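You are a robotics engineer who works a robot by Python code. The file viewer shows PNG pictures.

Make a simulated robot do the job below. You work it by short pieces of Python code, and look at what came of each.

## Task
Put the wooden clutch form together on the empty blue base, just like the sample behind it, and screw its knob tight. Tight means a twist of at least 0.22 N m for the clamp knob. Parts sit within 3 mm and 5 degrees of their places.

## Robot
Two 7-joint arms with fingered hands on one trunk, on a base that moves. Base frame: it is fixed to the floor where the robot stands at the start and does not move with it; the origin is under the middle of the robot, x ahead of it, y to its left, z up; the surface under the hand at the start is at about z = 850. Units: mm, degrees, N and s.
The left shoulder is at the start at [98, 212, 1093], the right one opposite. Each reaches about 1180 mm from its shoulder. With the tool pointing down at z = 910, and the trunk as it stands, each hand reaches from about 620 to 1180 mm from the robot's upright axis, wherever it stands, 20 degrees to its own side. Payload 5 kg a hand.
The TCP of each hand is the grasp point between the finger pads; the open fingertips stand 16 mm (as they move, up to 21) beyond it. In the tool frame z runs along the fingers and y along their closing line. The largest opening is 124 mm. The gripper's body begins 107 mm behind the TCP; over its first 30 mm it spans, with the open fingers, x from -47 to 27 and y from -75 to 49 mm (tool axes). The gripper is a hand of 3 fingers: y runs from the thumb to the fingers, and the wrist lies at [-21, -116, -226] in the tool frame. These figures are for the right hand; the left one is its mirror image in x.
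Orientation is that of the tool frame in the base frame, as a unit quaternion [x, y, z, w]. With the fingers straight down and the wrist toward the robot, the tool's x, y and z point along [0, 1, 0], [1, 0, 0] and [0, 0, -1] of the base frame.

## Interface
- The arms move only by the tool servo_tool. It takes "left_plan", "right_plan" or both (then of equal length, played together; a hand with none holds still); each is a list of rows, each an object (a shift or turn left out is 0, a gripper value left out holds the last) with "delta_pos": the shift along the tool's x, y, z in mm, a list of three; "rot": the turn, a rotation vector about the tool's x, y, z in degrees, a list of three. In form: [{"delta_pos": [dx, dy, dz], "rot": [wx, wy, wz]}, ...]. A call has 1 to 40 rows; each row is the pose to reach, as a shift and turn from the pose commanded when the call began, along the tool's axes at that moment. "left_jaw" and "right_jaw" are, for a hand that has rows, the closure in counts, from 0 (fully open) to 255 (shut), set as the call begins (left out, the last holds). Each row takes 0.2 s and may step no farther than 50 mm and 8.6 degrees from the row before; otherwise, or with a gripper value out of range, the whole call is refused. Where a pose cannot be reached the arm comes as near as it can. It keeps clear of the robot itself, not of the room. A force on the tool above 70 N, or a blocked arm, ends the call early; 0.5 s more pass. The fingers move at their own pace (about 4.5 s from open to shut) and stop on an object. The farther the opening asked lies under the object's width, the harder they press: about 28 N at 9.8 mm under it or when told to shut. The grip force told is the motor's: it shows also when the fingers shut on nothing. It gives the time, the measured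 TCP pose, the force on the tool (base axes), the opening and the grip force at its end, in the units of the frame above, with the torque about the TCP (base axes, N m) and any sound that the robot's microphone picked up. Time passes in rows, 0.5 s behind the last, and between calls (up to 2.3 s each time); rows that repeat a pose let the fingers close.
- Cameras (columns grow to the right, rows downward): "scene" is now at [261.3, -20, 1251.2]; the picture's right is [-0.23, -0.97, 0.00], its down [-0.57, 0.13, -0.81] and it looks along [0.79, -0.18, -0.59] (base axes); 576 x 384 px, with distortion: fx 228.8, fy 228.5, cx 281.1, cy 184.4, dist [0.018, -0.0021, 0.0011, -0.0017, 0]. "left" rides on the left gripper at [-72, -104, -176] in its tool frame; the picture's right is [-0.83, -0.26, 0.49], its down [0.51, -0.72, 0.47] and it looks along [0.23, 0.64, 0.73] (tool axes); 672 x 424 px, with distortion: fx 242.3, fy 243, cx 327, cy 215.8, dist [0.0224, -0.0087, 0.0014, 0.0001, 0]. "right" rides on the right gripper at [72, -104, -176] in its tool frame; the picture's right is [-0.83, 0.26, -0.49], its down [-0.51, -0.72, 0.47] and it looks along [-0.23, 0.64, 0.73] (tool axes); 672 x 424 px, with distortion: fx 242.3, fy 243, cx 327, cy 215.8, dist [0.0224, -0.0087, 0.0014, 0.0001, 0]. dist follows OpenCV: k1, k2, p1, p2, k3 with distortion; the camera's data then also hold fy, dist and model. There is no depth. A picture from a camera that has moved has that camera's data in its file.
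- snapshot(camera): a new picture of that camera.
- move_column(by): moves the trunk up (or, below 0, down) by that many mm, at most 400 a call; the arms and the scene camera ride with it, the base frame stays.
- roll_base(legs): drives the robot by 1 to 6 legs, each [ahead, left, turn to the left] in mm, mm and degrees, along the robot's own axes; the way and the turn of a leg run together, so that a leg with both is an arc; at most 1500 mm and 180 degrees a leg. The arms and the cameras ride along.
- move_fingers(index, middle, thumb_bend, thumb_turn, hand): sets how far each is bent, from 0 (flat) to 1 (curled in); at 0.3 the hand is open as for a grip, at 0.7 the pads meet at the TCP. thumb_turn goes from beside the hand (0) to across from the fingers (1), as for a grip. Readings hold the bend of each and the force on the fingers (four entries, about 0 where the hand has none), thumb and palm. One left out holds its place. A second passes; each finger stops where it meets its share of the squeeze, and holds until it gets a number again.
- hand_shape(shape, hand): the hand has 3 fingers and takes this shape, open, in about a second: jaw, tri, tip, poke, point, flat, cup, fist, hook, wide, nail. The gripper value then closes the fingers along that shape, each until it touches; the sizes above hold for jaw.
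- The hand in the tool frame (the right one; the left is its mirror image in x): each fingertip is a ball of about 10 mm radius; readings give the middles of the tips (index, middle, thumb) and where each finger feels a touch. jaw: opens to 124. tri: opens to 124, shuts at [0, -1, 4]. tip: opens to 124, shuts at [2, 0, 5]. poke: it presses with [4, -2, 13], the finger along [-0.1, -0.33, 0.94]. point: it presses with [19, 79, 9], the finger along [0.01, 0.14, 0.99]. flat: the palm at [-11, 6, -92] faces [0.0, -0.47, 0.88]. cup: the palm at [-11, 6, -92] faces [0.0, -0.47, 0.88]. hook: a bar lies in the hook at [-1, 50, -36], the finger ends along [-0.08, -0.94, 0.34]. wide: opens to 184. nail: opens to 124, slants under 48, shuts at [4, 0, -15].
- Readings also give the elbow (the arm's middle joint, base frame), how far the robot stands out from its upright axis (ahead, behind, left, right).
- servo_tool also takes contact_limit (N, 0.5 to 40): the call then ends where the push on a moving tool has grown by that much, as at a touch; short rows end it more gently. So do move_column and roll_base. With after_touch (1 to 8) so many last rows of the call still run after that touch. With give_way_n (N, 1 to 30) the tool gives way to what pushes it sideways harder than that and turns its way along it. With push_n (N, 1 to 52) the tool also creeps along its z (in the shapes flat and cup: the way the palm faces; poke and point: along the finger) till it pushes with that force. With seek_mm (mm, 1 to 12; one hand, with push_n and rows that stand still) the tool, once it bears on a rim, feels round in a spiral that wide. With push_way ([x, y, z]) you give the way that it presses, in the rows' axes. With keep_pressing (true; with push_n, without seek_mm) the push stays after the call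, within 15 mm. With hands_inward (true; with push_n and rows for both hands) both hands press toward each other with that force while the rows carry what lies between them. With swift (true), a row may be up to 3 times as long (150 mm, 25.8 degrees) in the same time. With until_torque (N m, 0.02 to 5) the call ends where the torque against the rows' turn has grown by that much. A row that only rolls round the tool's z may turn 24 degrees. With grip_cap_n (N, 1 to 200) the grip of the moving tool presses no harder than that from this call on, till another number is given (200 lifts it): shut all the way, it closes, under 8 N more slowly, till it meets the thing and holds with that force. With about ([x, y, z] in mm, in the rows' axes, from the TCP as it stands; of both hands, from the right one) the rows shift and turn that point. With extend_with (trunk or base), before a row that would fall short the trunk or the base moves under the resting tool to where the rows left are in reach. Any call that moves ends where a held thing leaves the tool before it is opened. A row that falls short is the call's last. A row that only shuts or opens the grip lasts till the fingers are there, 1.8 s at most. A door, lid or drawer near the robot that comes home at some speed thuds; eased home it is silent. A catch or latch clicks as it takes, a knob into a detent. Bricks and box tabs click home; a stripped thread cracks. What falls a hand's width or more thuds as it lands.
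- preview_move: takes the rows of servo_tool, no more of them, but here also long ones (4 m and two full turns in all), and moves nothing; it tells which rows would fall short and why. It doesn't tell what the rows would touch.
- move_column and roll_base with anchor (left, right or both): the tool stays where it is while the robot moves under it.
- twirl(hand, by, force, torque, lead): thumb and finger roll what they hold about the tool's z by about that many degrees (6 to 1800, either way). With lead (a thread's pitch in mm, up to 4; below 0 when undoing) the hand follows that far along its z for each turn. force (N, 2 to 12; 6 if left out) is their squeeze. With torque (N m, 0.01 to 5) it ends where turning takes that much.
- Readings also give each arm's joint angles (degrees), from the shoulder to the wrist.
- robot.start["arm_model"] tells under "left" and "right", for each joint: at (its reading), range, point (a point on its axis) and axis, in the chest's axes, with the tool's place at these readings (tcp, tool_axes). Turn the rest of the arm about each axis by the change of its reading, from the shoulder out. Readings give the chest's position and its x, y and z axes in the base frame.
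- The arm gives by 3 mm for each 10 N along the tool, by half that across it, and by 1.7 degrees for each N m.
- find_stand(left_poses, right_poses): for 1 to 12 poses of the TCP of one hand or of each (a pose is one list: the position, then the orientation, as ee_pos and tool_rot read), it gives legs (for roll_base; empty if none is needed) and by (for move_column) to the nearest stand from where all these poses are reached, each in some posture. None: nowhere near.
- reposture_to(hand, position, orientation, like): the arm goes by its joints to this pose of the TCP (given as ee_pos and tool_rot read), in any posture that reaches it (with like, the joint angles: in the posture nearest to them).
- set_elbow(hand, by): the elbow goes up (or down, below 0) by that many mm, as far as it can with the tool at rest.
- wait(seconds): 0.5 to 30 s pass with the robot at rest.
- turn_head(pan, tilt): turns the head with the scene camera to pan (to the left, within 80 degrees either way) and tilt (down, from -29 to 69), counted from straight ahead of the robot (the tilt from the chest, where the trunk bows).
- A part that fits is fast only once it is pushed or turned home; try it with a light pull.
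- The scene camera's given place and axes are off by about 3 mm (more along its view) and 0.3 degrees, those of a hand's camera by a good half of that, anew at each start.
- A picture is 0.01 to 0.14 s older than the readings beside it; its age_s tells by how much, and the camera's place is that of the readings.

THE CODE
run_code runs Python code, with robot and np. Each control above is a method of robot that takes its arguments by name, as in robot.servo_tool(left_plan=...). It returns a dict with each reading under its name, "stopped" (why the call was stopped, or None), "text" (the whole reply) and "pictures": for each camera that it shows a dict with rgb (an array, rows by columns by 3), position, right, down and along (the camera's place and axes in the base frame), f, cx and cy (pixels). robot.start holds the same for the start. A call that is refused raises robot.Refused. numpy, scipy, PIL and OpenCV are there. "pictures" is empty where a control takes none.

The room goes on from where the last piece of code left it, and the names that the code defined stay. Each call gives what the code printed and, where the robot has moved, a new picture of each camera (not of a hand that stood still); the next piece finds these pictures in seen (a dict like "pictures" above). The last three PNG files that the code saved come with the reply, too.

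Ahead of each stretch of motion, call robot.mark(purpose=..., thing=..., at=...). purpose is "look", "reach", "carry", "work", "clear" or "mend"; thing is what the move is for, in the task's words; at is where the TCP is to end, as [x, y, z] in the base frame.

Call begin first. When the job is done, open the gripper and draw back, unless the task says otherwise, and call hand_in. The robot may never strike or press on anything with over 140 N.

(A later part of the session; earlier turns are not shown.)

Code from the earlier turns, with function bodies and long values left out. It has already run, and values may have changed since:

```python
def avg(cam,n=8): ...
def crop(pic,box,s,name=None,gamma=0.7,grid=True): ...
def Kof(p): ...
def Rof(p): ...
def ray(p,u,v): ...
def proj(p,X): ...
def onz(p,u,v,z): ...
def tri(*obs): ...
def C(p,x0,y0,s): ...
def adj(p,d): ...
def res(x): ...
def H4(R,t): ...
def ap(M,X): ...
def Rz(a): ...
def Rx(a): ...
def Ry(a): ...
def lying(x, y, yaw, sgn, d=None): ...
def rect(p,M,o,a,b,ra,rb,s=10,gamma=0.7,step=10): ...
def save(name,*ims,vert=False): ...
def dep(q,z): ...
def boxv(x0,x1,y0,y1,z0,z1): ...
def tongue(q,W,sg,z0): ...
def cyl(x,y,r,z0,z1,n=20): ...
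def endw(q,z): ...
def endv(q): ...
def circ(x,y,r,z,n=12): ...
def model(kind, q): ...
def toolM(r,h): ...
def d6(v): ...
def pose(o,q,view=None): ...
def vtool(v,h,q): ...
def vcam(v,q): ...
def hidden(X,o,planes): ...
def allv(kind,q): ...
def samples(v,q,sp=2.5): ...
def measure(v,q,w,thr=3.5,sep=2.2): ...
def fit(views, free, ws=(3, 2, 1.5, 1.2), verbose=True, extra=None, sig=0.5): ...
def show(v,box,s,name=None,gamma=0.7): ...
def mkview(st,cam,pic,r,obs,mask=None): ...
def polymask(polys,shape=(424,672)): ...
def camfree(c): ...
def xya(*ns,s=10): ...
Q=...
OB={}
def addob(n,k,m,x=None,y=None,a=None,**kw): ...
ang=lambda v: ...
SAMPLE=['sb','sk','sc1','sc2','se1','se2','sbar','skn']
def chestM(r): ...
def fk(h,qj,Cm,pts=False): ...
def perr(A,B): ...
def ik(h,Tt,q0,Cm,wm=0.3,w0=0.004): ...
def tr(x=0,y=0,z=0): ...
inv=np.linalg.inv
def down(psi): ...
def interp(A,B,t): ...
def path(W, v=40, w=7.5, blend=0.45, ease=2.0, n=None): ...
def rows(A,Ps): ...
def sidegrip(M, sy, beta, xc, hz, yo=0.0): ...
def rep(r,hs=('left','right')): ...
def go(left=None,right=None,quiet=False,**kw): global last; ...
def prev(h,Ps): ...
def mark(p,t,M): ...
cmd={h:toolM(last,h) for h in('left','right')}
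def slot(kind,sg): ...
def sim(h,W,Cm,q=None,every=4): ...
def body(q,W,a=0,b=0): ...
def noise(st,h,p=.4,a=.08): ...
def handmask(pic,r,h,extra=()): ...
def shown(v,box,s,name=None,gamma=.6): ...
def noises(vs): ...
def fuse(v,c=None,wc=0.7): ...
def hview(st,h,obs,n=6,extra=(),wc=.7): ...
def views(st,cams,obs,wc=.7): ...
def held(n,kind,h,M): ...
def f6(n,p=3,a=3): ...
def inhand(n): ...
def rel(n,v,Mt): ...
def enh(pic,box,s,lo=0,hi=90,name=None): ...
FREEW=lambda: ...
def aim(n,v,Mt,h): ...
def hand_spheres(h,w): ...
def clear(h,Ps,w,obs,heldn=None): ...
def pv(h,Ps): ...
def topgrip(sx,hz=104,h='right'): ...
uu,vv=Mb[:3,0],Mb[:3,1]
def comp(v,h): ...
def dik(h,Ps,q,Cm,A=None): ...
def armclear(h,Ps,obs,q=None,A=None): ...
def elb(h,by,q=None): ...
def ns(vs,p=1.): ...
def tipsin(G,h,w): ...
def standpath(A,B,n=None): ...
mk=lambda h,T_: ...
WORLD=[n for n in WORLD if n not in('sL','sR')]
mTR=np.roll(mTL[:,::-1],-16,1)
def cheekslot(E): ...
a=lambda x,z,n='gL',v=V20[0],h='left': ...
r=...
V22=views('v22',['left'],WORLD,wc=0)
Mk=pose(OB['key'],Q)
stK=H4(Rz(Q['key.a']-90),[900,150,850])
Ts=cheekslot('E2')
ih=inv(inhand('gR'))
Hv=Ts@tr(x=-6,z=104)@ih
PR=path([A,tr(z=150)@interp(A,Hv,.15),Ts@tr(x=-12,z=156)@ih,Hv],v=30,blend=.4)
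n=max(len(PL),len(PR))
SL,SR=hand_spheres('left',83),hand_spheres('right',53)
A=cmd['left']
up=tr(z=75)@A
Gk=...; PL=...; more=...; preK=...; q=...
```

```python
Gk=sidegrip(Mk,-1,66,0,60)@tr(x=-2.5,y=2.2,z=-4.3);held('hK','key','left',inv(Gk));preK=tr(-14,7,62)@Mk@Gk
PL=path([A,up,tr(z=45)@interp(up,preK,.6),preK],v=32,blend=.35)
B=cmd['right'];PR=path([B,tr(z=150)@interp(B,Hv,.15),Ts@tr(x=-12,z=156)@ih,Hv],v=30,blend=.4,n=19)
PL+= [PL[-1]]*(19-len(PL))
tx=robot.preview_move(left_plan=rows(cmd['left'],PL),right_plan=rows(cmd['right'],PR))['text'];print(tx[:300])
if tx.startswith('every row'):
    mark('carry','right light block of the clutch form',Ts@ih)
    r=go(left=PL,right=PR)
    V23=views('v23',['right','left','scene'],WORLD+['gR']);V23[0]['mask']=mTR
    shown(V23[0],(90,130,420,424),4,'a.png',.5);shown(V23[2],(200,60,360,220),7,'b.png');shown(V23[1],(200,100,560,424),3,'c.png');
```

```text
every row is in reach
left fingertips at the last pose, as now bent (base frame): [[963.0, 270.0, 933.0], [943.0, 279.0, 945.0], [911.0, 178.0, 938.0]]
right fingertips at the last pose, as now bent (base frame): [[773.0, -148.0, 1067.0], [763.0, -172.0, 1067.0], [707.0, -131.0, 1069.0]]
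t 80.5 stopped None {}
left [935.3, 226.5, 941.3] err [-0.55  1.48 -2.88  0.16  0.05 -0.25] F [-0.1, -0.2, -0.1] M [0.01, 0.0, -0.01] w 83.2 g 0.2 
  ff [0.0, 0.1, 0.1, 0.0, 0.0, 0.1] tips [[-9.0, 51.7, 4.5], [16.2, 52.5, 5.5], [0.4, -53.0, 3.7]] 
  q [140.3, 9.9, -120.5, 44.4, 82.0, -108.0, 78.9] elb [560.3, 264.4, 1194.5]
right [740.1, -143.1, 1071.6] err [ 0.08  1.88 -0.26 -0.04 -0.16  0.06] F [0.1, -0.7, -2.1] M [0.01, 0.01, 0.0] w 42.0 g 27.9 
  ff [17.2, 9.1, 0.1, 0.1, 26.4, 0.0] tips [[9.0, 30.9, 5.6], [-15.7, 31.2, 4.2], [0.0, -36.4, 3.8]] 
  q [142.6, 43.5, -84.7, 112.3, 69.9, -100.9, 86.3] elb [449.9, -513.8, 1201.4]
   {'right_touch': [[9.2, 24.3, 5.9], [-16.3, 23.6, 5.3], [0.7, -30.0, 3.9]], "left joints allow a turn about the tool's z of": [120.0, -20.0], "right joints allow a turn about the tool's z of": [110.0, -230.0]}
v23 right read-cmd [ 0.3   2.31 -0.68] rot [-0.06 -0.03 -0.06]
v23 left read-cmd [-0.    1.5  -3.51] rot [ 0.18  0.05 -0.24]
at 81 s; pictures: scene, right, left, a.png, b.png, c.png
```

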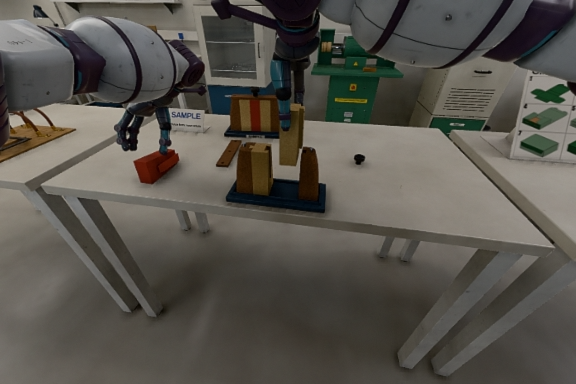

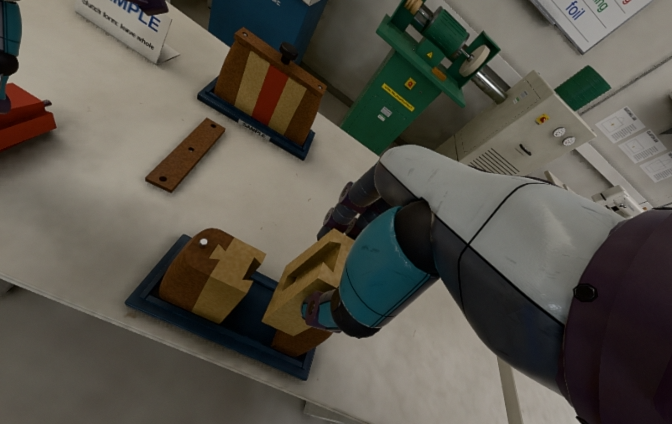

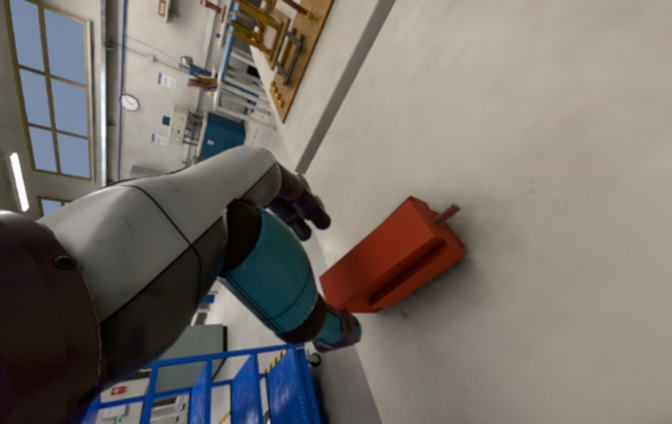

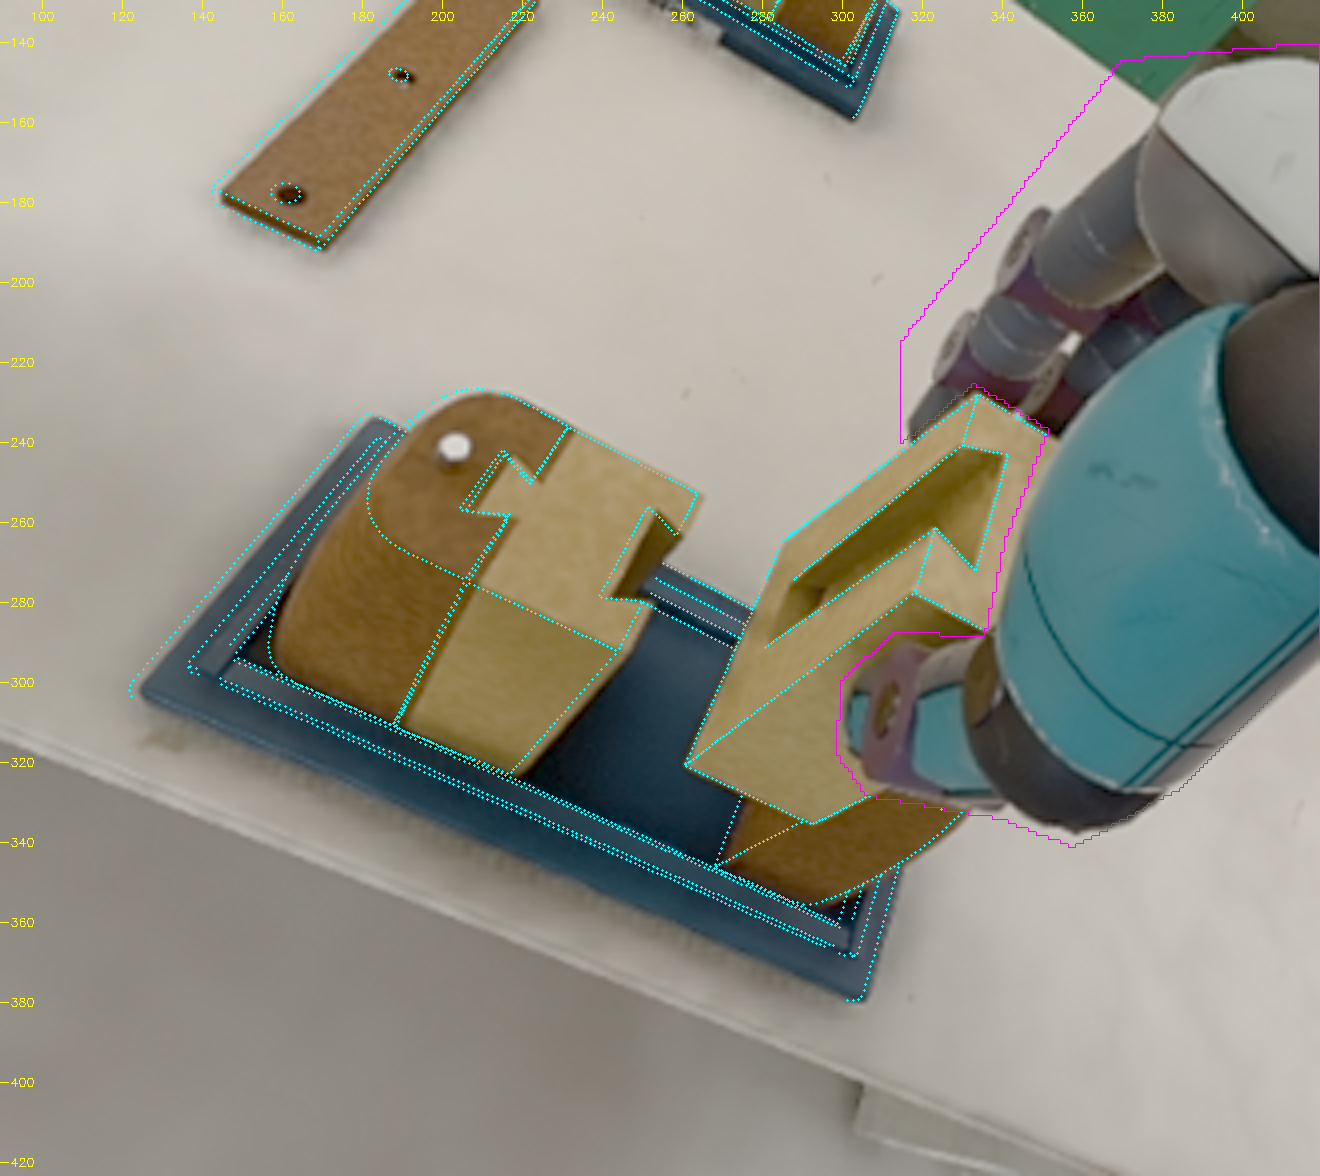

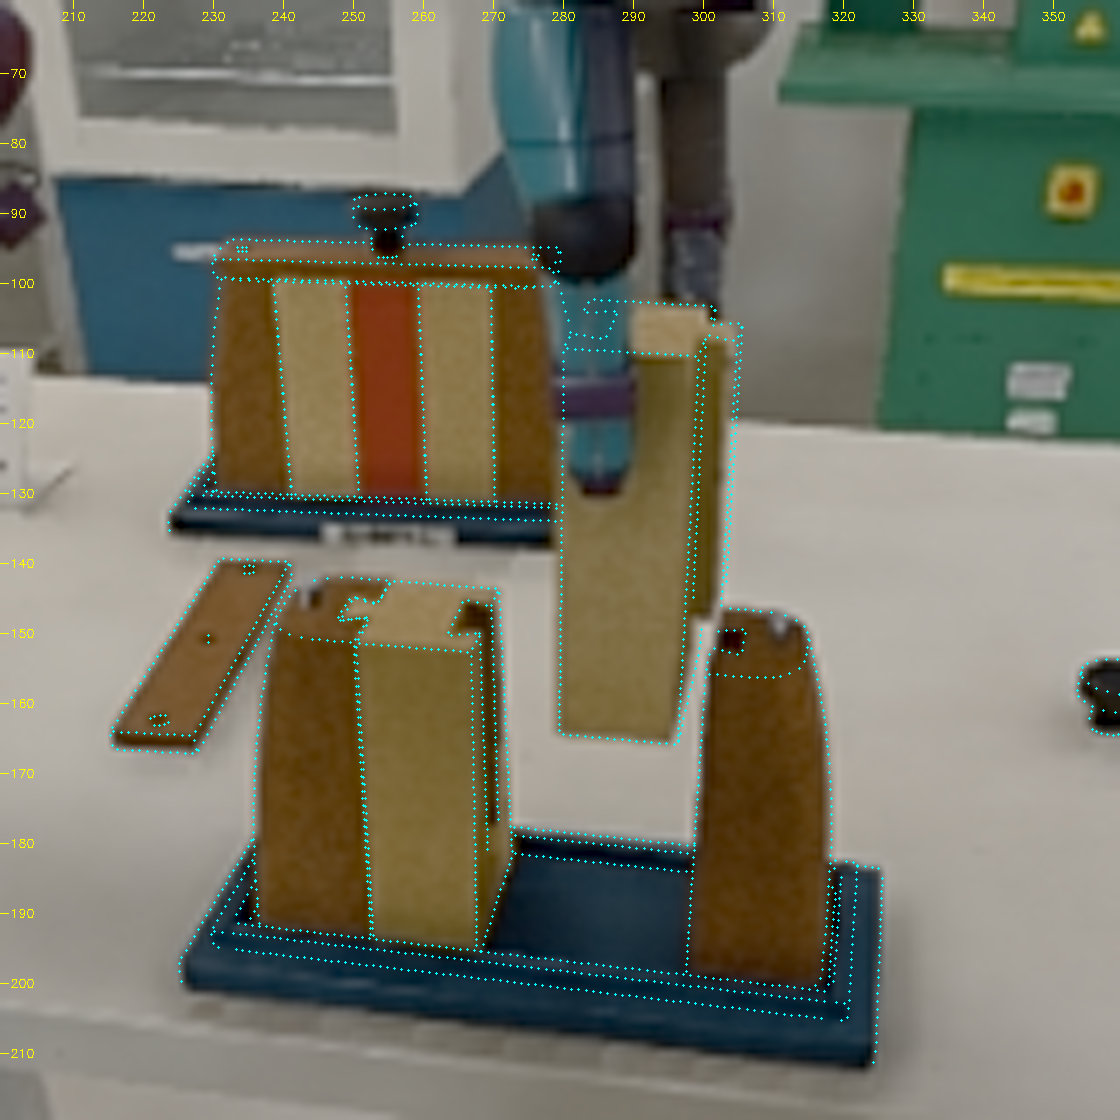

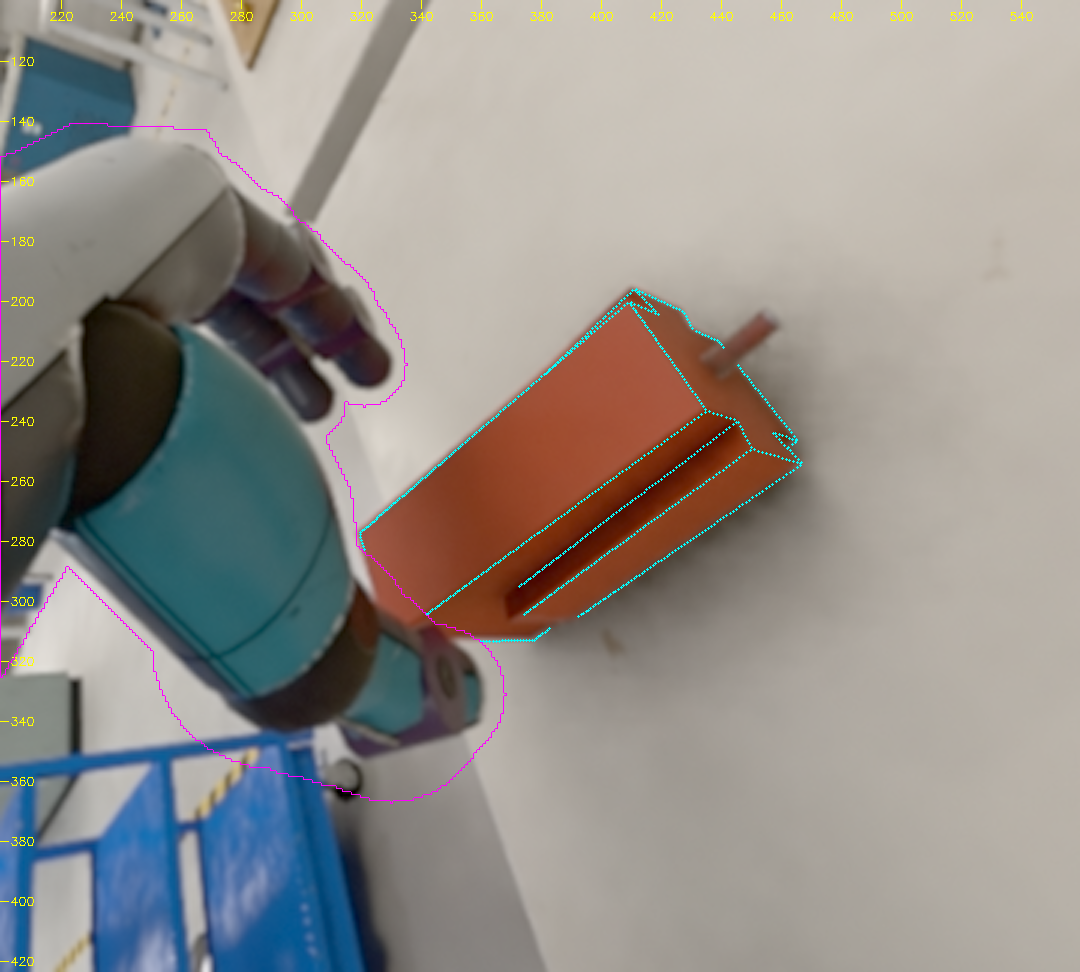

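```python
cmd['left']=tr(0,.7,-2.5)@cmd['left'];V23[1]['cmd']=cmd['left'].copy();fuse(V23[1],cmd['left'])
V23[2]['mask']=polymask([[(268,0),(306,0),(306,101),(292,100),(292,132),(277,132),(277,92),(268,88)],[(0,0),(205,30),(205,90),(175,110),(175,158),(110,158),(0,160)]],(384,576))
V23[0]['skip']=['key']
fit(V23,{**f6('gR',.7,1.5),**xya('E1','C1',s=1),**xya('E2',s=.15),**ns(V23,1.5)});print(rel('gR',V23[0],cheekslot('E2')));print(comp(V23[1],'left')[:3,3])
cL_=vcam(V23[1],Q);Mk=pose(OB['key'],Q)
save('a.png',rect(cL_,Mk,[0,0,0],[0,0,1],[.7,.7,0],(110,170),(-15,15),16,.6,5))
shown(V23[0],(110,210,350,390),6,'b.png',.5);
```

```text
{'v23r:bar': (67, 0.12), 'v23r:base': (119, 0.09), 'v23r:sb': (71, 0.09), 'v23r:sk': (37, 0.07), 'v23r:sc1': (39, 0.09), 'v23r:sc2': (37, 0.06), 'v23r:se1': (29, 0.11), 'v23r:se2': (30, 0.05), 'v23r:sbar': (75, 0.1), 'v23r:skn': (29, 0.15), 'v23r:E1': (71, 0.15), 'v23r:E2': (18, 0.1), 'v23r:C1': (85, 0.07), 'v23r:gR': (172, 0.06), 'v23l:key': (263, 0.11), 'v23s:key': (39, 0.1), 'v23s:bar': (15, 0.07), 'v23s:base': (55, 0.11), 'v23s:knob': (17, 0.09), 'v23s:sb': (17, 0.16), 'v23s:sk': (24, 0.06), 'v23s:sc1': (25, 0.07), 'v23s:sc2': (24, 0.09), 'v23s:se1': (14, 0.06), 'v23s:se2': (18, 0.08), 'v23s:sbar': (38, 0.14), 'v23s:skn': (3, 0.3), 'v23s:E1': (36, 0.08), 'v23s:E2': (43, 0.14), 'v23s:C1': (34, 0.09), 'v23s:gR': (57, 0.18)}
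gR.0 0.24~0.12; gR.1 -1.09~0.19; gR.2 -0.04~0.32; gR.3 -0.03~0.10; gR.4 -0.29~0.07; gR.5 0.13~0.14; E1.x 0.69~0.16; E1.y 0.08~0.21; E1.a 1.06~0.30; C1.x 0.70~0.15; C1.y 0.22~0.18; C1.a 1.16~0.24; E2.x -0.42~0.12; E2.y -0.20~0.14; E2.a 0.48~0.14; v23.r0 2.15~0.18; v23.r1 -0.31~0.17; v23.r2 0.62~0.23; v23.r3 -0.06~0.04; v23.r4 0.08~0.04; v23.r5 -0.06~0.02; v23.l0 0.27~0.09; v23.l1 -0.29~0.17; v23.l2 0.67~0.29; v23.l3 -0.01~0.08; v23.l4 0.03~0.08; v23.l5 0.00~0.07; v23.s0 0.10~0.40; v23.s1 0.27~0.43; v23.s2 -0.02~0.42; v23.s3 0.00~0.04; v23.s4 -0.01~0.03; v23.s5 0.01~0.04
[ -8.27  -0.21 103.08   0.16  -0.5   -0.07]
[ 0.63 -0.23  0.76]
at 81 s; pictures: a.png, b.png
```

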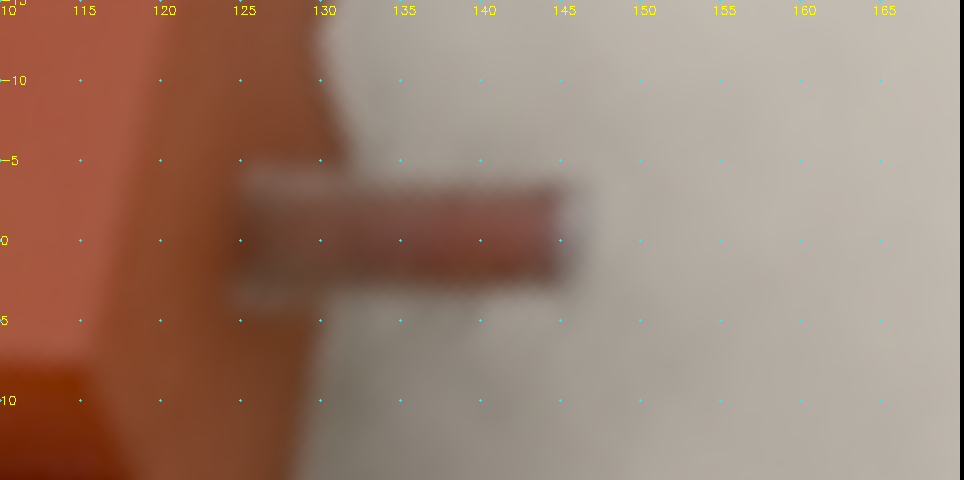

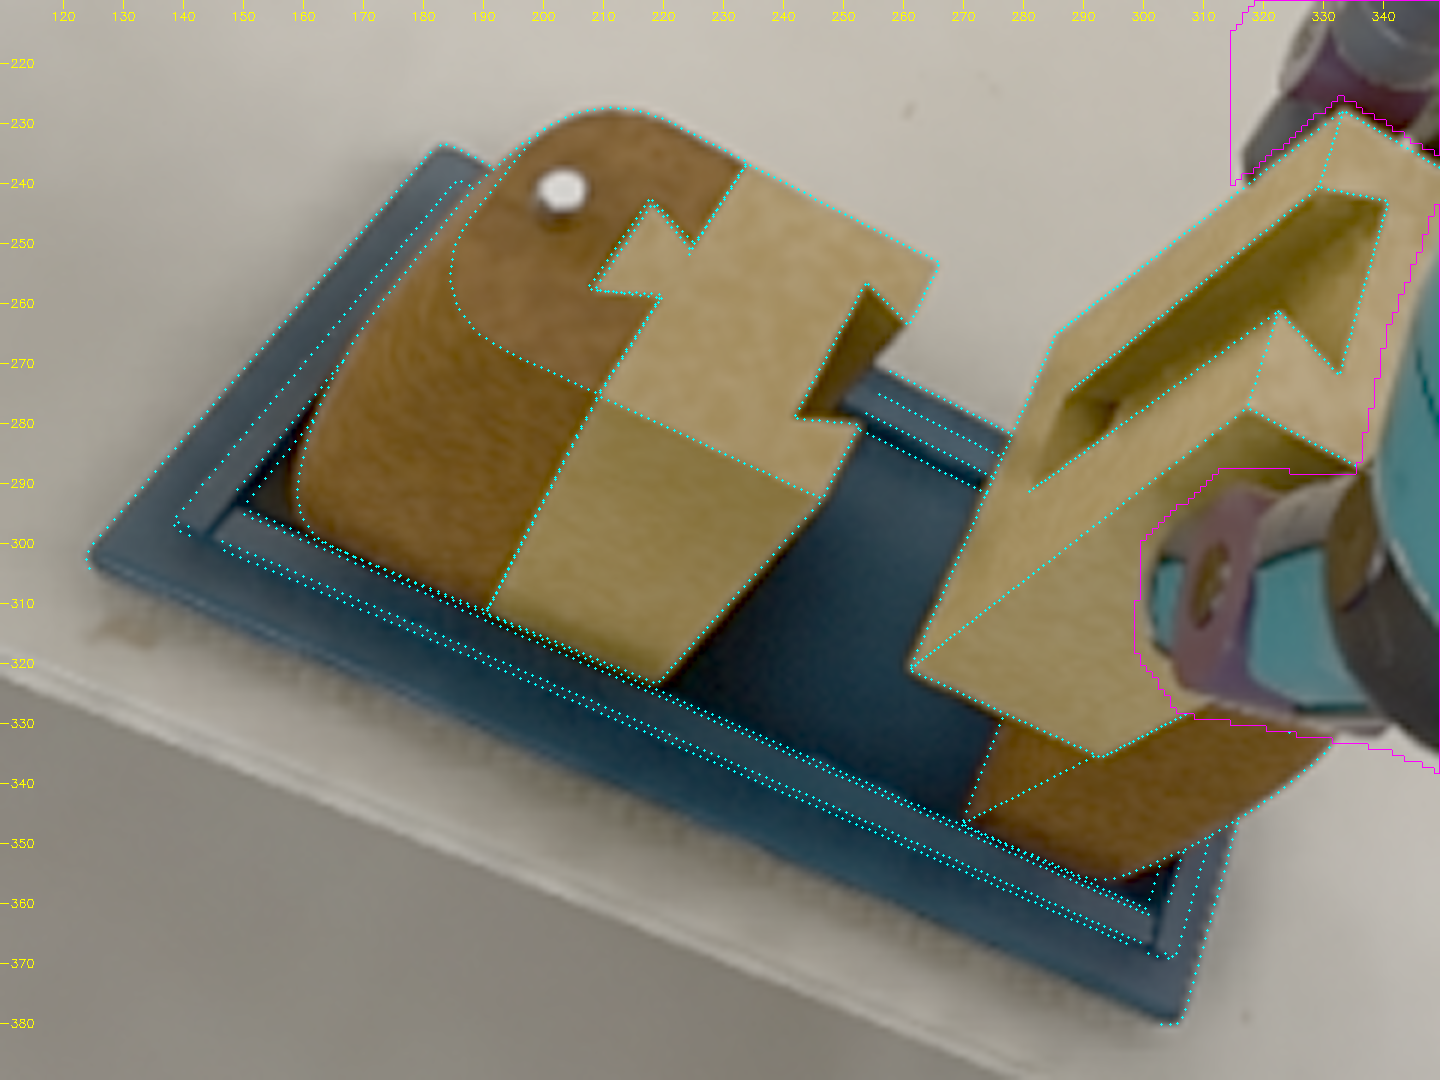

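```python
Ts=cheekslot('E2');a=lambda x,z,y=0:aim('gR',V23[0],Ts@tr(x=x,y=y,z=z),'right')
Pth=[a(-4.5,103),a(-1.3,101.5),a(-.1,99.5)]+[a(0,z) for z in[97,94.5,92,89.5,87,84,80]+list(range(75,25,-5))]+[a(1.6*s,z,.5*s) for z,s in((25,.2),(20,.4),(15,.6),(10,.8),(6,1),(3,1),(1,1))]
mark('work','right light block: slide its tongue down the groove',Pth[-1])
r=go(right=Pth,contact_limit=5)
V24=views('v24',['right','scene'],WORLD+['gR']);V24[0]['mask']=mTR;V24[0]['skip']=['key']
V24[1]['mask']=polymask([[(230,0),(576,0),(576,135),(306,135),(304,143),(292,143),(292,172),(277,172),(272,135),(230,120)],[(0,0),(205,30),(205,90),(175,110),(175,158),(110,158),(0,160)]],(384,576))
fit(V24,{**f6('gR',.5,1.5),**xya('E2',s=1.5),**ns(V24,1.5)});print(rel('gR',V24[0],slot('cheek',1)))
shown(V24[0],(80,130,400,424),4,'a.png',.5);shown(V24[1],(200,100,350,220),7,'b.png');
```

```text
t 86.3 stopped None {}
right [736.3, -154.6, 969.0] err [-0.48  0.7  -0.8   0.01 -0.14 -0.1 ] F [0.1, 1.7, -1.6] M [0.04, -0.01, -0.04] w 42.6 g 27.8 
  ff [17.8, 9.1, 0.0, 0.0, 27.1, 0.1] tips [[9.0, 30.9, 5.6], [-15.7, 31.2, 4.2], [0.0, -36.4, 3.8]] 
  q [135.2, 46.9, -88.3, 117.7, 62.4, -95.7, 90.6] elb [445.2, -537.7, 1153.1]
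   {'right_touch': [[9.4, 24.7, 5.6], [-16.2, 24.0, 4.7], [-0.2, -28.2, 3.9]], "right joints allow a turn about the tool's z of": [110.0, -240.0]}
v24 right read-cmd [-0.46  0.39 -0.8 ] rot [-0.06 -0.09 -0.14]
{'v24r:bar': (142, 0.1), 'v24r:base': (101, 0.12), 'v24r:sb': (67, 0.1), 'v24r:sk': (46, 0.1), 'v24r:sc1': (46, 0.07), 'v24r:sc2': (41, 0.08), 'v24r:se1': (39, 0.14), 'v24r:se2': (23, 0.04), 'v24r:sbar': (36, 0.07), 'v24r:E1': (111, 0.13), 'v24r:E2': (16, 0.07), 'v24r:C1': (144, 0.06), 'v24r:gR': (161, 0.06), 'v24s:key': (41, 0.09), 'v24s:bar': (15, 0.03), 'v24s:base': (48, 0.1), 'v24s:knob': (16, 0.23), 'v24s:sb': (13, 0.07), 'v24s:sk': (1, 0.13), 'v24s:sc2': (3, 0.1), 'v24s:se2': (3, 0.05), 'v24s:E1': (36, 0.05), 'v24s:E2': (30, 0.25), 'v24s:C1': (35, 0.07), 'v24s:gR': (36, 0.12)}
gR.0 0.21~0.11; gR.1 -1.15~0.18; gR.2 -0.20~0.30; gR.3 -0.10~0.14; gR.4 0.48~0.07; gR.5 0.11~0.15; E2.x 1.85~0.36; E2.y 0.28~0.36; E2.a -0.10~0.39; v24.r0 0.93~0.04; v24.r1 -0.34~0.08; v24.r2 0.18~0.13; v24.r3 -0.04~0.02; v24.r4 0.13~0.02; v24.r5 -0.02~0.01; v24.s0 0.19~0.43; v24.s1 0.40~0.47; v24.s2 -0.09~0.46; v24.s3 0.01~0.04; v24.s4 -0.02~0.04; v24.s5 0.02~0.05
[1.39 0.26 1.48 0.1  0.84 0.38]
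at 86 s; pictures: scene, right, a.png, b.png
```

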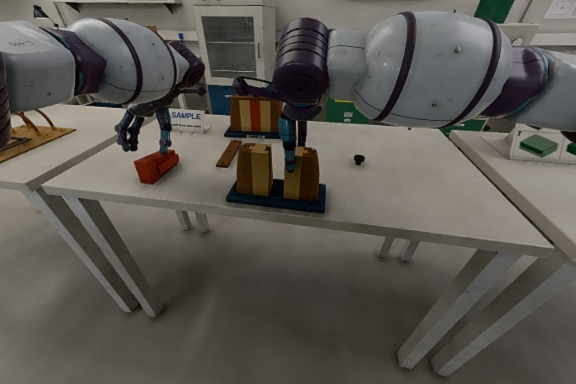

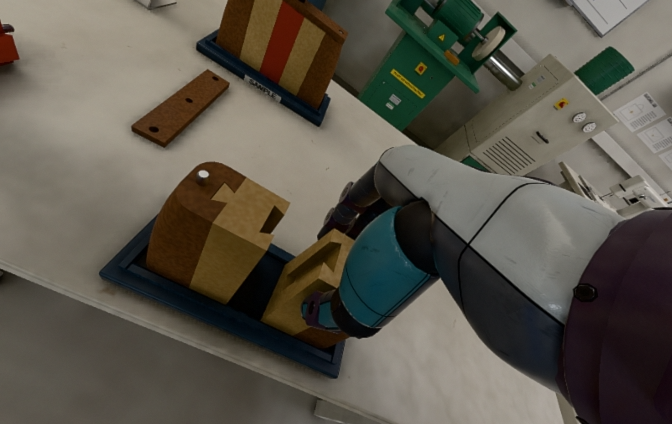

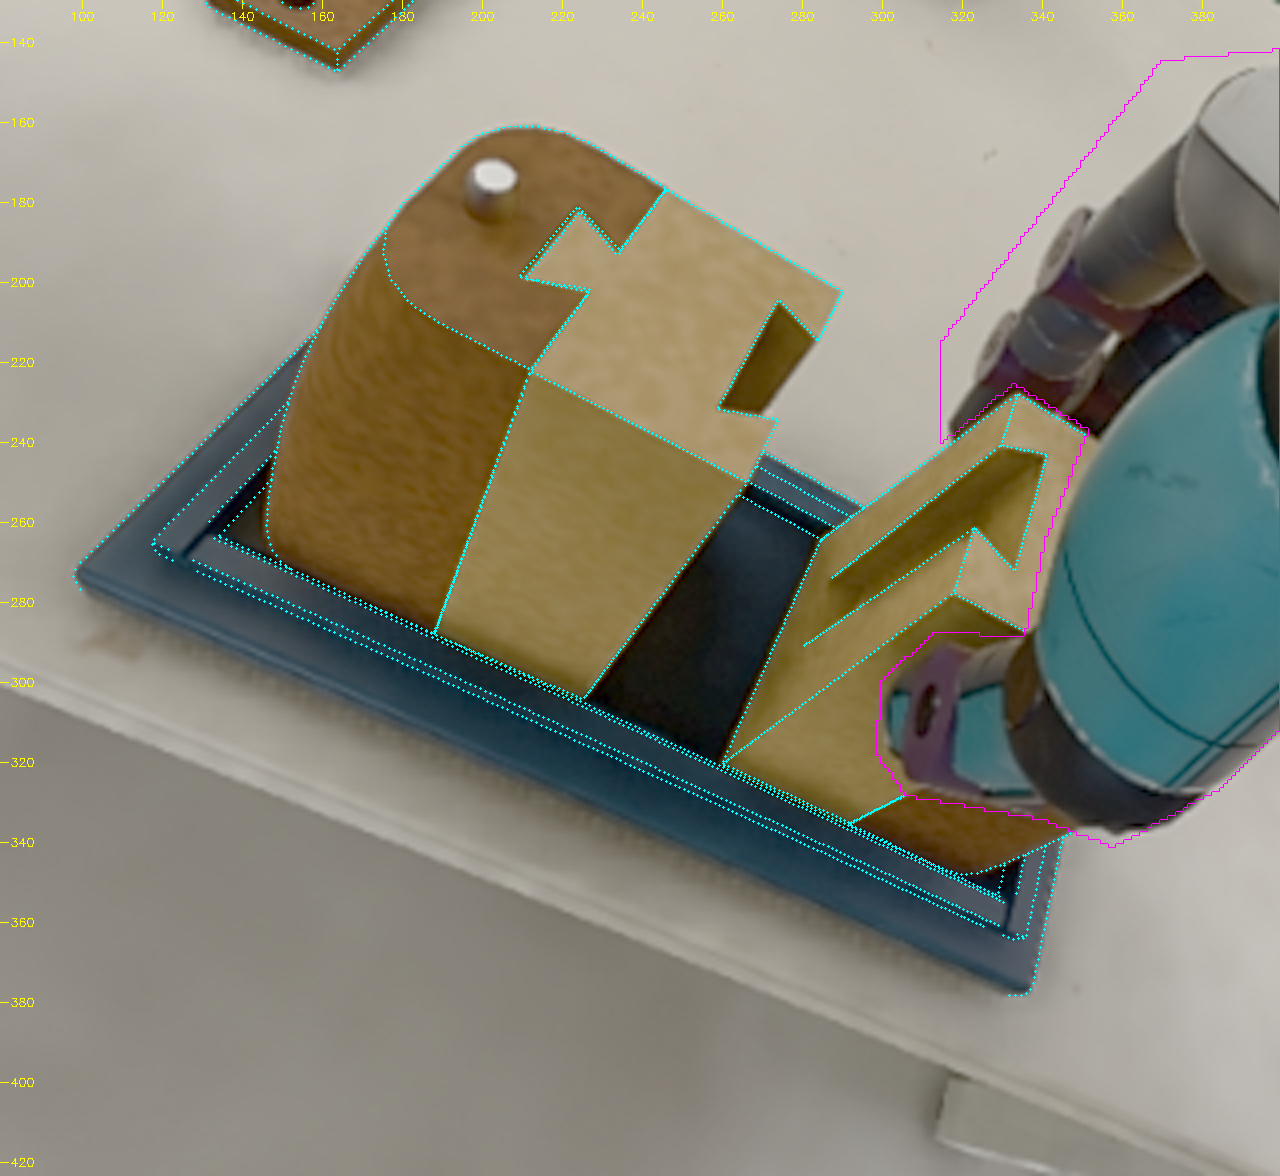

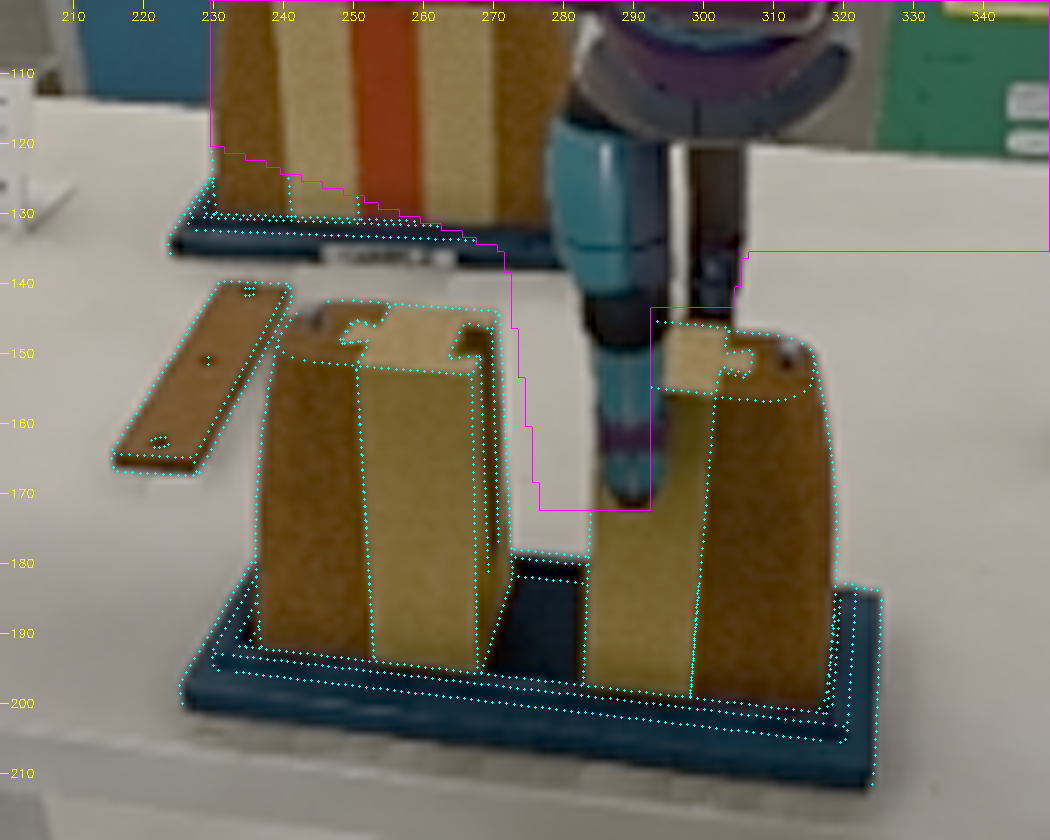

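```python
A=tr(*(-uu*1.4))@cmd['right'];r=go(right=[tr(z=-1.2)@A,tr(z=-3.6)@A,tr(z=-3.6)@A])
if r['right_wrist_force'][2]>0.5:
    BK=comp(V23[1],'left')@Mk@Gk;Pth=path([cmd['left'],BK],v=18);clear('left',Pth,83,WORLD)
    mark('reach','red middle block of the clutch form',BK)
    r=go(right=[cmd['right']],left=Pth,right_jaw=80)
    if not r['stopped']: r=go(left=[BK],left_jaw=255)
    rep(r,['right'])
```

```text
t 86.9 stopped None {}
right [737.4, -154.2, 967.7] err [ 0.07 -0.18  1.5   0.01 -0.14 -0.1 ] F [0.7, 0.9, 1.4] M [0.01, 0.04, -0.02] w 42.6 g 27.7 
  ff [17.6, 9.7, 0.1, 0.0, 27.5, 0.0] tips [[9.0, 30.9, 5.6], [-15.7, 31.2, 4.2], [0.0, -36.4, 3.8]] 
  q [135.1, 46.7, -88.4, 117.6, 62.2, -95.6, 90.7] elb [447.9, -538.0, 1150.0]
   {'right_touch': [[9.6, 24.2, 6.1], [-15.9, 25.0, 4.7], [-0.1, -28.7, 3.7]], "right joints allow a turn about the tool's z of": [110.0, -240.0]}
left 6 {'key': (8.4, 'row', 5, 's', 21), 'table': 14.4}
t 88.6 stopped None {}
left [950.5, 217.0, 882.3] err [ 0.01 -0.79 -0.64  0.19  0.04 -0.14] F [-0.4, -0.7, 0.1] M [0.02, 0.02, -0.02] w 83.2 g 0.0 
  ff [0.0, 0.1, 0.0, 0.0, 0.0, 0.0] tips [[-9.0, 51.7, 4.5], [16.2, 52.5, 5.5], [0.4, -53.0, 3.7]] 
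  q [134.7, 6.3, -122.2, 37.4, 81.9, -104.3, 78.2] elb [572.5, 231.3, 1153.7]
right [737.6, -152.1, 966.1] err [ 0.27  1.92 -0.1   0.01 -0.14 -0.01] F [-0.5, 1.8, -0.4] M [-0.02, 0.02, 0.03] w 83.4 g 0.1 
  ff [0.0, 0.1, 0.0, 0.1, 0.1, 0.0] tips [[8.9, 52.1, 5.1], [-16.1, 52.5, 5.5], [-0.7, -53.4, 4.1]] 
  q [135.2, 46.7, -89.2, 117.6, 62.1, -95.1, 91.0] elb [447.7, -535.7, 1152.9]
   {"left joints allow a turn about the tool's z of": [120.0, -10.0], "right joints allow a turn about the tool's z of": [110.0, -240.0]}
t 90.7 stopped None {}
left [950.8, 217.4, 882.7] err [ 0.31 -0.39 -0.24  0.02 -0.03 -0.23] F [-0.1, -0.9, -0.3] M [-0.04, 0.01, -0.03] w 50.7 g 28.0 
  ff [16.8, 10.2, 0.1, 0.1, 26.7, 0.1] tips [[-8.5, 33.6, 5.0], [15.3, 35.0, 4.9], [-0.7, -38.6, 3.8]] 
  q [134.8, 6.3, -122.2, 37.5, 81.9, -104.3, 78.2] elb [572.5, 231.3, 1153.7]
   {'left_mean force': [-0.06, 0.14, 0.09], 'left_touch': [[-8.2, 27.9, 5.3], [16.0, 28.3, 5.2], [-0.3, -32.6, 4.1]], 'right_mean force': [0.11, 0.06, 0.01], "left joints allow a turn about the tool's z of": [120.0, -10.0]}
t 90.7 stopped None {}
right [737.7, -152.1, 966.3] err [ 0.37  1.92  0.1   0.01 -0.14 -0.01] F [0.6, 0.4, 0.0] M [0.0, 0.02, -0.04] w 83.5 g 0.1 
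  ff [0.0, 0.0, 0.0, 0.1, 0.0, 0.0] tips [[8.9, 52.1, 5.1], [-16.1, 52.5, 5.5], [-0.7, -53.4, 4.1]] 
  q [135.2, 46.7, -89.2, 117.6, 62.1, -95.1, 91.0] elb [447.7, -535.7, 1152.9]
   {'left_mean force': [-0.06, 0.14, 0.09], 'left_touch': [[-8.2, 27.9, 5.3], [16.0, 28.3, 5.2], [-0.3, -32.6, 4.1]], 'right_mean force': [0.11, 0.06, 0.01], "left joints allow a turn about the tool's z of": [120.0, -10.0]}
at 91 s; pictures: scene, right, left
```

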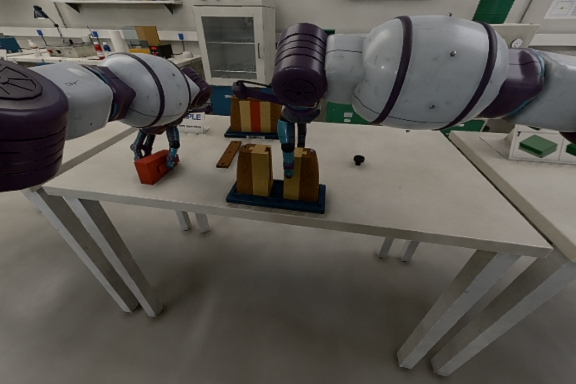

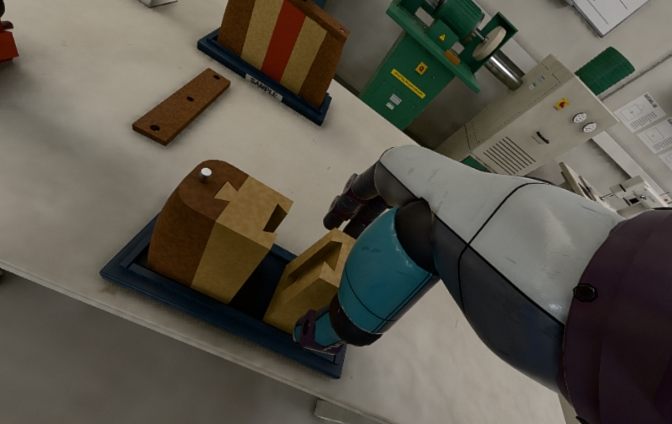

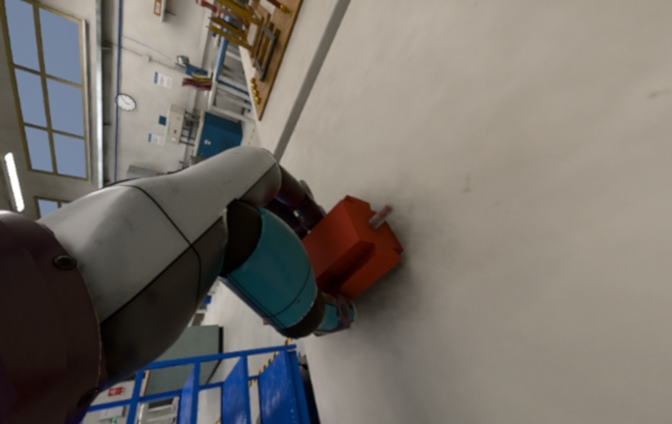

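```python
addob('C2','cheek','on',p='base',a0=0,f=lambda q:[(q['Wk']/2+q['Wc']/2+q['gap']),0,q['pT']],x=1.3,y=0.2,a=0.3);WORLD.append('C2');WORLD.remove('key')
Q['sr']=3.7
V25=views('v25',['right','left'],WORLD+['hK']);V25[0]['skip']=['hK']
fit(V25,{**xya('C2','E2',s=1),**xya('C1','E1',s=.3),**f6('hK',1.5,1.5),**ns(V25,1.2)})
stK=H4(Rz(Q['key.a']-90-35),[890,150,850]);PL=standpath(cmd['left'],stK@inv(inhand('hK')))
clear('left',PL,59,WORLD,'hK');armclear('left',PL+[stK@inv(inhand('hK'))],WORLD)
Mb=pose(OB['base'],Q);A=cmd['right'];Wt=H4(down(10),[*(Mb[:2,3]+uu[:2]*225+vv[:2]*20),1055])
PR=path([A,tr(z=75)@A,Wt],v=30,blend=.35,n=len(PL));clear('right',PR,83,WORLD);armclear('right',PR,WORLD)
print(robot.preview_move(left_plan=rows(cmd['left'],PL),right_plan=rows(cmd['right'],PR))['text'][:200])
```

```text
v25 right read-cmd [ 0.09  1.48 -0.3 ] rot [ 0.   -0.09 -0.08]
v25 left read-cmd [ 0.69  0.23 -0.97] rot [ 0.12  0.07 -0.25]
{'v25r:bar': (142, 0.09), 'v25r:base': (97, 0.11), 'v25r:sb': (67, 0.1), 'v25r:sk': (47, 0.11), 'v25r:sc1': (46, 0.08), 'v25r:sc2': (41, 0.07), 'v25r:se1': (41, 0.13), 'v25r:se2': (23, 0.05), 'v25r:sbar': (35, 0.09), 'v25r:E1': (113, 0.1), 'v25r:C1': (141, 0.05), 'v25r:C2': (140, 0.07), 'v25l:hK': (140, 0.08)}
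C2.x 1.50~0.13; C2.y -0.14~0.18; C2.a 0.44~0.16; E2.x 1.85~1.00; E2.y 0.28~1.00; E2.a -0.10~1.00; C1.x 0.65~0.11; C1.y 0.14~0.13; C1.a 1.24~0.13; E1.x 0.77~0.11; E1.y 0.02~0.13; E1.a 1.03~0.15; hK.0 0.92~0.10; hK.1 -0.02~0.38; hK.2 -0.28~0.58; hK.3 0.42~0.23; hK.4 -0.04~0.23; hK.5 -0.63~0.20; v25.r0 0.57~0.10; v25.r1 -0.47~0.12; v25.r2 0.09~0.16; v25.r3 -0.08~0.03; v25.r4 -0.02~0.03; v25.r5 -0.00~0.01; v25.l0 -0.00~1.20; v25.l1 0.00~1.20; v25.l2 0.00~1.20; v25.l3 -0.00~0.10; v25.l4 -0.00~0.10; v25.l5 -0.00~0.10
left 16 {'table': 3.3}
 arm {} lowest 928 q [119.  58. -95. 108.  14. -31. 150.] margin [23. 31. 25. 36. 81. 11. 22.] elb [ 382.  597. 1060.]
right 16 {'E2': (14.3, 'row', 0, 's', 16), 'C1': (34.4, 'row', 0, 's', 5), 'C2': (13.8, 'row', 0, 's', 16), 'table': 102.6}
 arm {} lowest 1084 q [139.  74. -81. 119.  82. -77.  37.] margin [30. 69. 58. 24. 82. 17. 81.] elb [ 261. -660. 1140.]
every row is in reach
left fingertips at the last pose, as now bent (base frame): [[924.0, 162.0, 932.0], [919.0, 171.0, 910.0], [858.0, 130.0, 924.0]]
right fingertips at the last pose, as now bent (
at 91 s; pictures: scene
```

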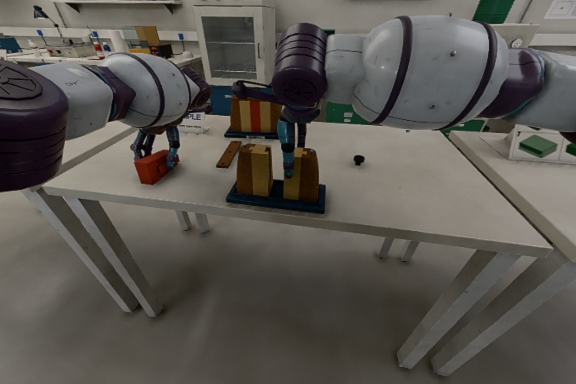

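```python
mark('carry','red middle block, stood upright for a grip from above',stK@inv(inhand('hK')))
r=go(left=PL,right=PR)
V26=views('v26',['left','right','scene'],WORLD+['hK']);V26[2]['skip']=['hK']
fit(V26[:2],{**f6('hK',1,2),**xya('C2','E2',s=.5),**ns(V26[:2],1.2)},ws=(3,2,1.2));print(rel('hK',V26[0],stK))
shown(V26[0],(200,60,672,424),3,'a.png');shown(V26[1],(0,0,400,330),4,'b.png');
```

```text
t 94.4 stopped None {}
left [891.7, 153.1, 926.1] err [ 0.87  0.03 -0.66 -0.    0.12  0.08] F [-0.6, 0.1, -1.5] M [0.01, 0.01, 0.0] w 49.2 g 28.6 
  ff [16.9, 11.2, 0.1, 0.0, 28.1, 0.0] tips [[-8.5, 33.6, 5.0], [15.9, 34.7, 4.4], [-0.7, -38.6, 3.8]] 
  q [120.8, 58.0, -95.4, 108.2, 16.9, -30.6, 148.9] elb [378.8, 598.3, 1067.3]
right [679.6, -334.0, 1055.1] err [-0.15 -0.4   0.1   0.09 -0.07 -0.02] F [0.1, -0.1, 1.1] M [0.03, 0.01, 0.03] w 83.5 g 0.1 
  ff [0.0, 0.0, 0.0, 0.0, 0.0, 0.0] tips [[8.9, 52.1, 5.1], [-16.1, 52.5, 5.5], [-0.7, -53.4, 4.1]] 
  q [139.3, 73.4, -80.6, 118.5, 82.3, -77.7, 36.6] elb [259.4, -659.6, 1140.2]
   {'left_touch': [[-8.0, 27.5, 5.2], [15.4, 27.9, 4.3], [-0.5, -32.0, 4.1]], "left joints allow a turn about the tool's z of": [360.0, -150.0], "right joints allow a turn about the tool's z of": [120.0, -190.0]}
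v26 left read-cmd [ 0.63  0.97 -0.27] rot [0.04 0.   0.06]
v26 right read-cmd [-0.17 -0.08  0.29] rot [-0.08 -0.   -0.08]
{'v26l:bar': (85, 0.07), 'v26l:sb': (34, 0.26), 'v26l:sk': (52, 0.05), 'v26l:sc1': (50, 0.08), 'v26l:sc2': (53, 0.08), 'v26l:se1': (42, 0.1), 'v26l:se2': (47, 0.13), 'v26l:sbar': (76, 0.1), 'v26l:skn': (8, 0.3), 'v26l:hK': (128, 0.08), 'v26r:bar': (91, 0.09), 'v26r:base': (58, 0.34), 'v26r:knob': (3, 0.32), 'v26r:sb': (30, 0.13), 'v26r:sk': (33, 0.07), 'v26r:sc1': (33, 0.08), 'v26r:sc2': (32, 0.09), 'v26r:se1': (31, 0.09), 'v26r:se2': (28, 0.07), 'v26r:sbar': (50, 0.1), 'v26r:skn': (24, 0.16), 'v26r:E1': (37, 0.11), 'v26r:E2': (56, 0.13), 'v26r:C1': (115, 0.1), 'v26r:C2': (90, 0.06), 'v26r:hK': (64, 0.12)}
hK.0 1.32~0.10; hK.1 -0.03~0.19; hK.2 -0.33~0.32; hK.3 0.09~0.17; hK.4 -0.76~0.15; hK.5 -0.09~0.13; C2.x 1.69~0.17; C2.y -0.08~0.12; C2.a 0.44~0.20; E2.x 1.60~0.20; E2.y 0.31~0.18; E2.a 0.05~0.41; v26.l0 0.36~0.25; v26.l1 0.49~0.26; v26.l2 -0.09~0.38; v26.l3 0.01~0.05; v26.l4 0.03~0.05; v26.l5 -0.04~0.05; v26.r0 -0.14~0.20; v26.r1 -0.55~0.14; v26.r2 0.18~0.27; v26.r3 0.01~0.03; v26.r4 0.08~0.04; v26.r5 -0.11~0.02
[-1.49  0.12 11.3   0.65  0.61  0.14]
at 94 s; pictures: scene, right, left, a.png, b.png
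```

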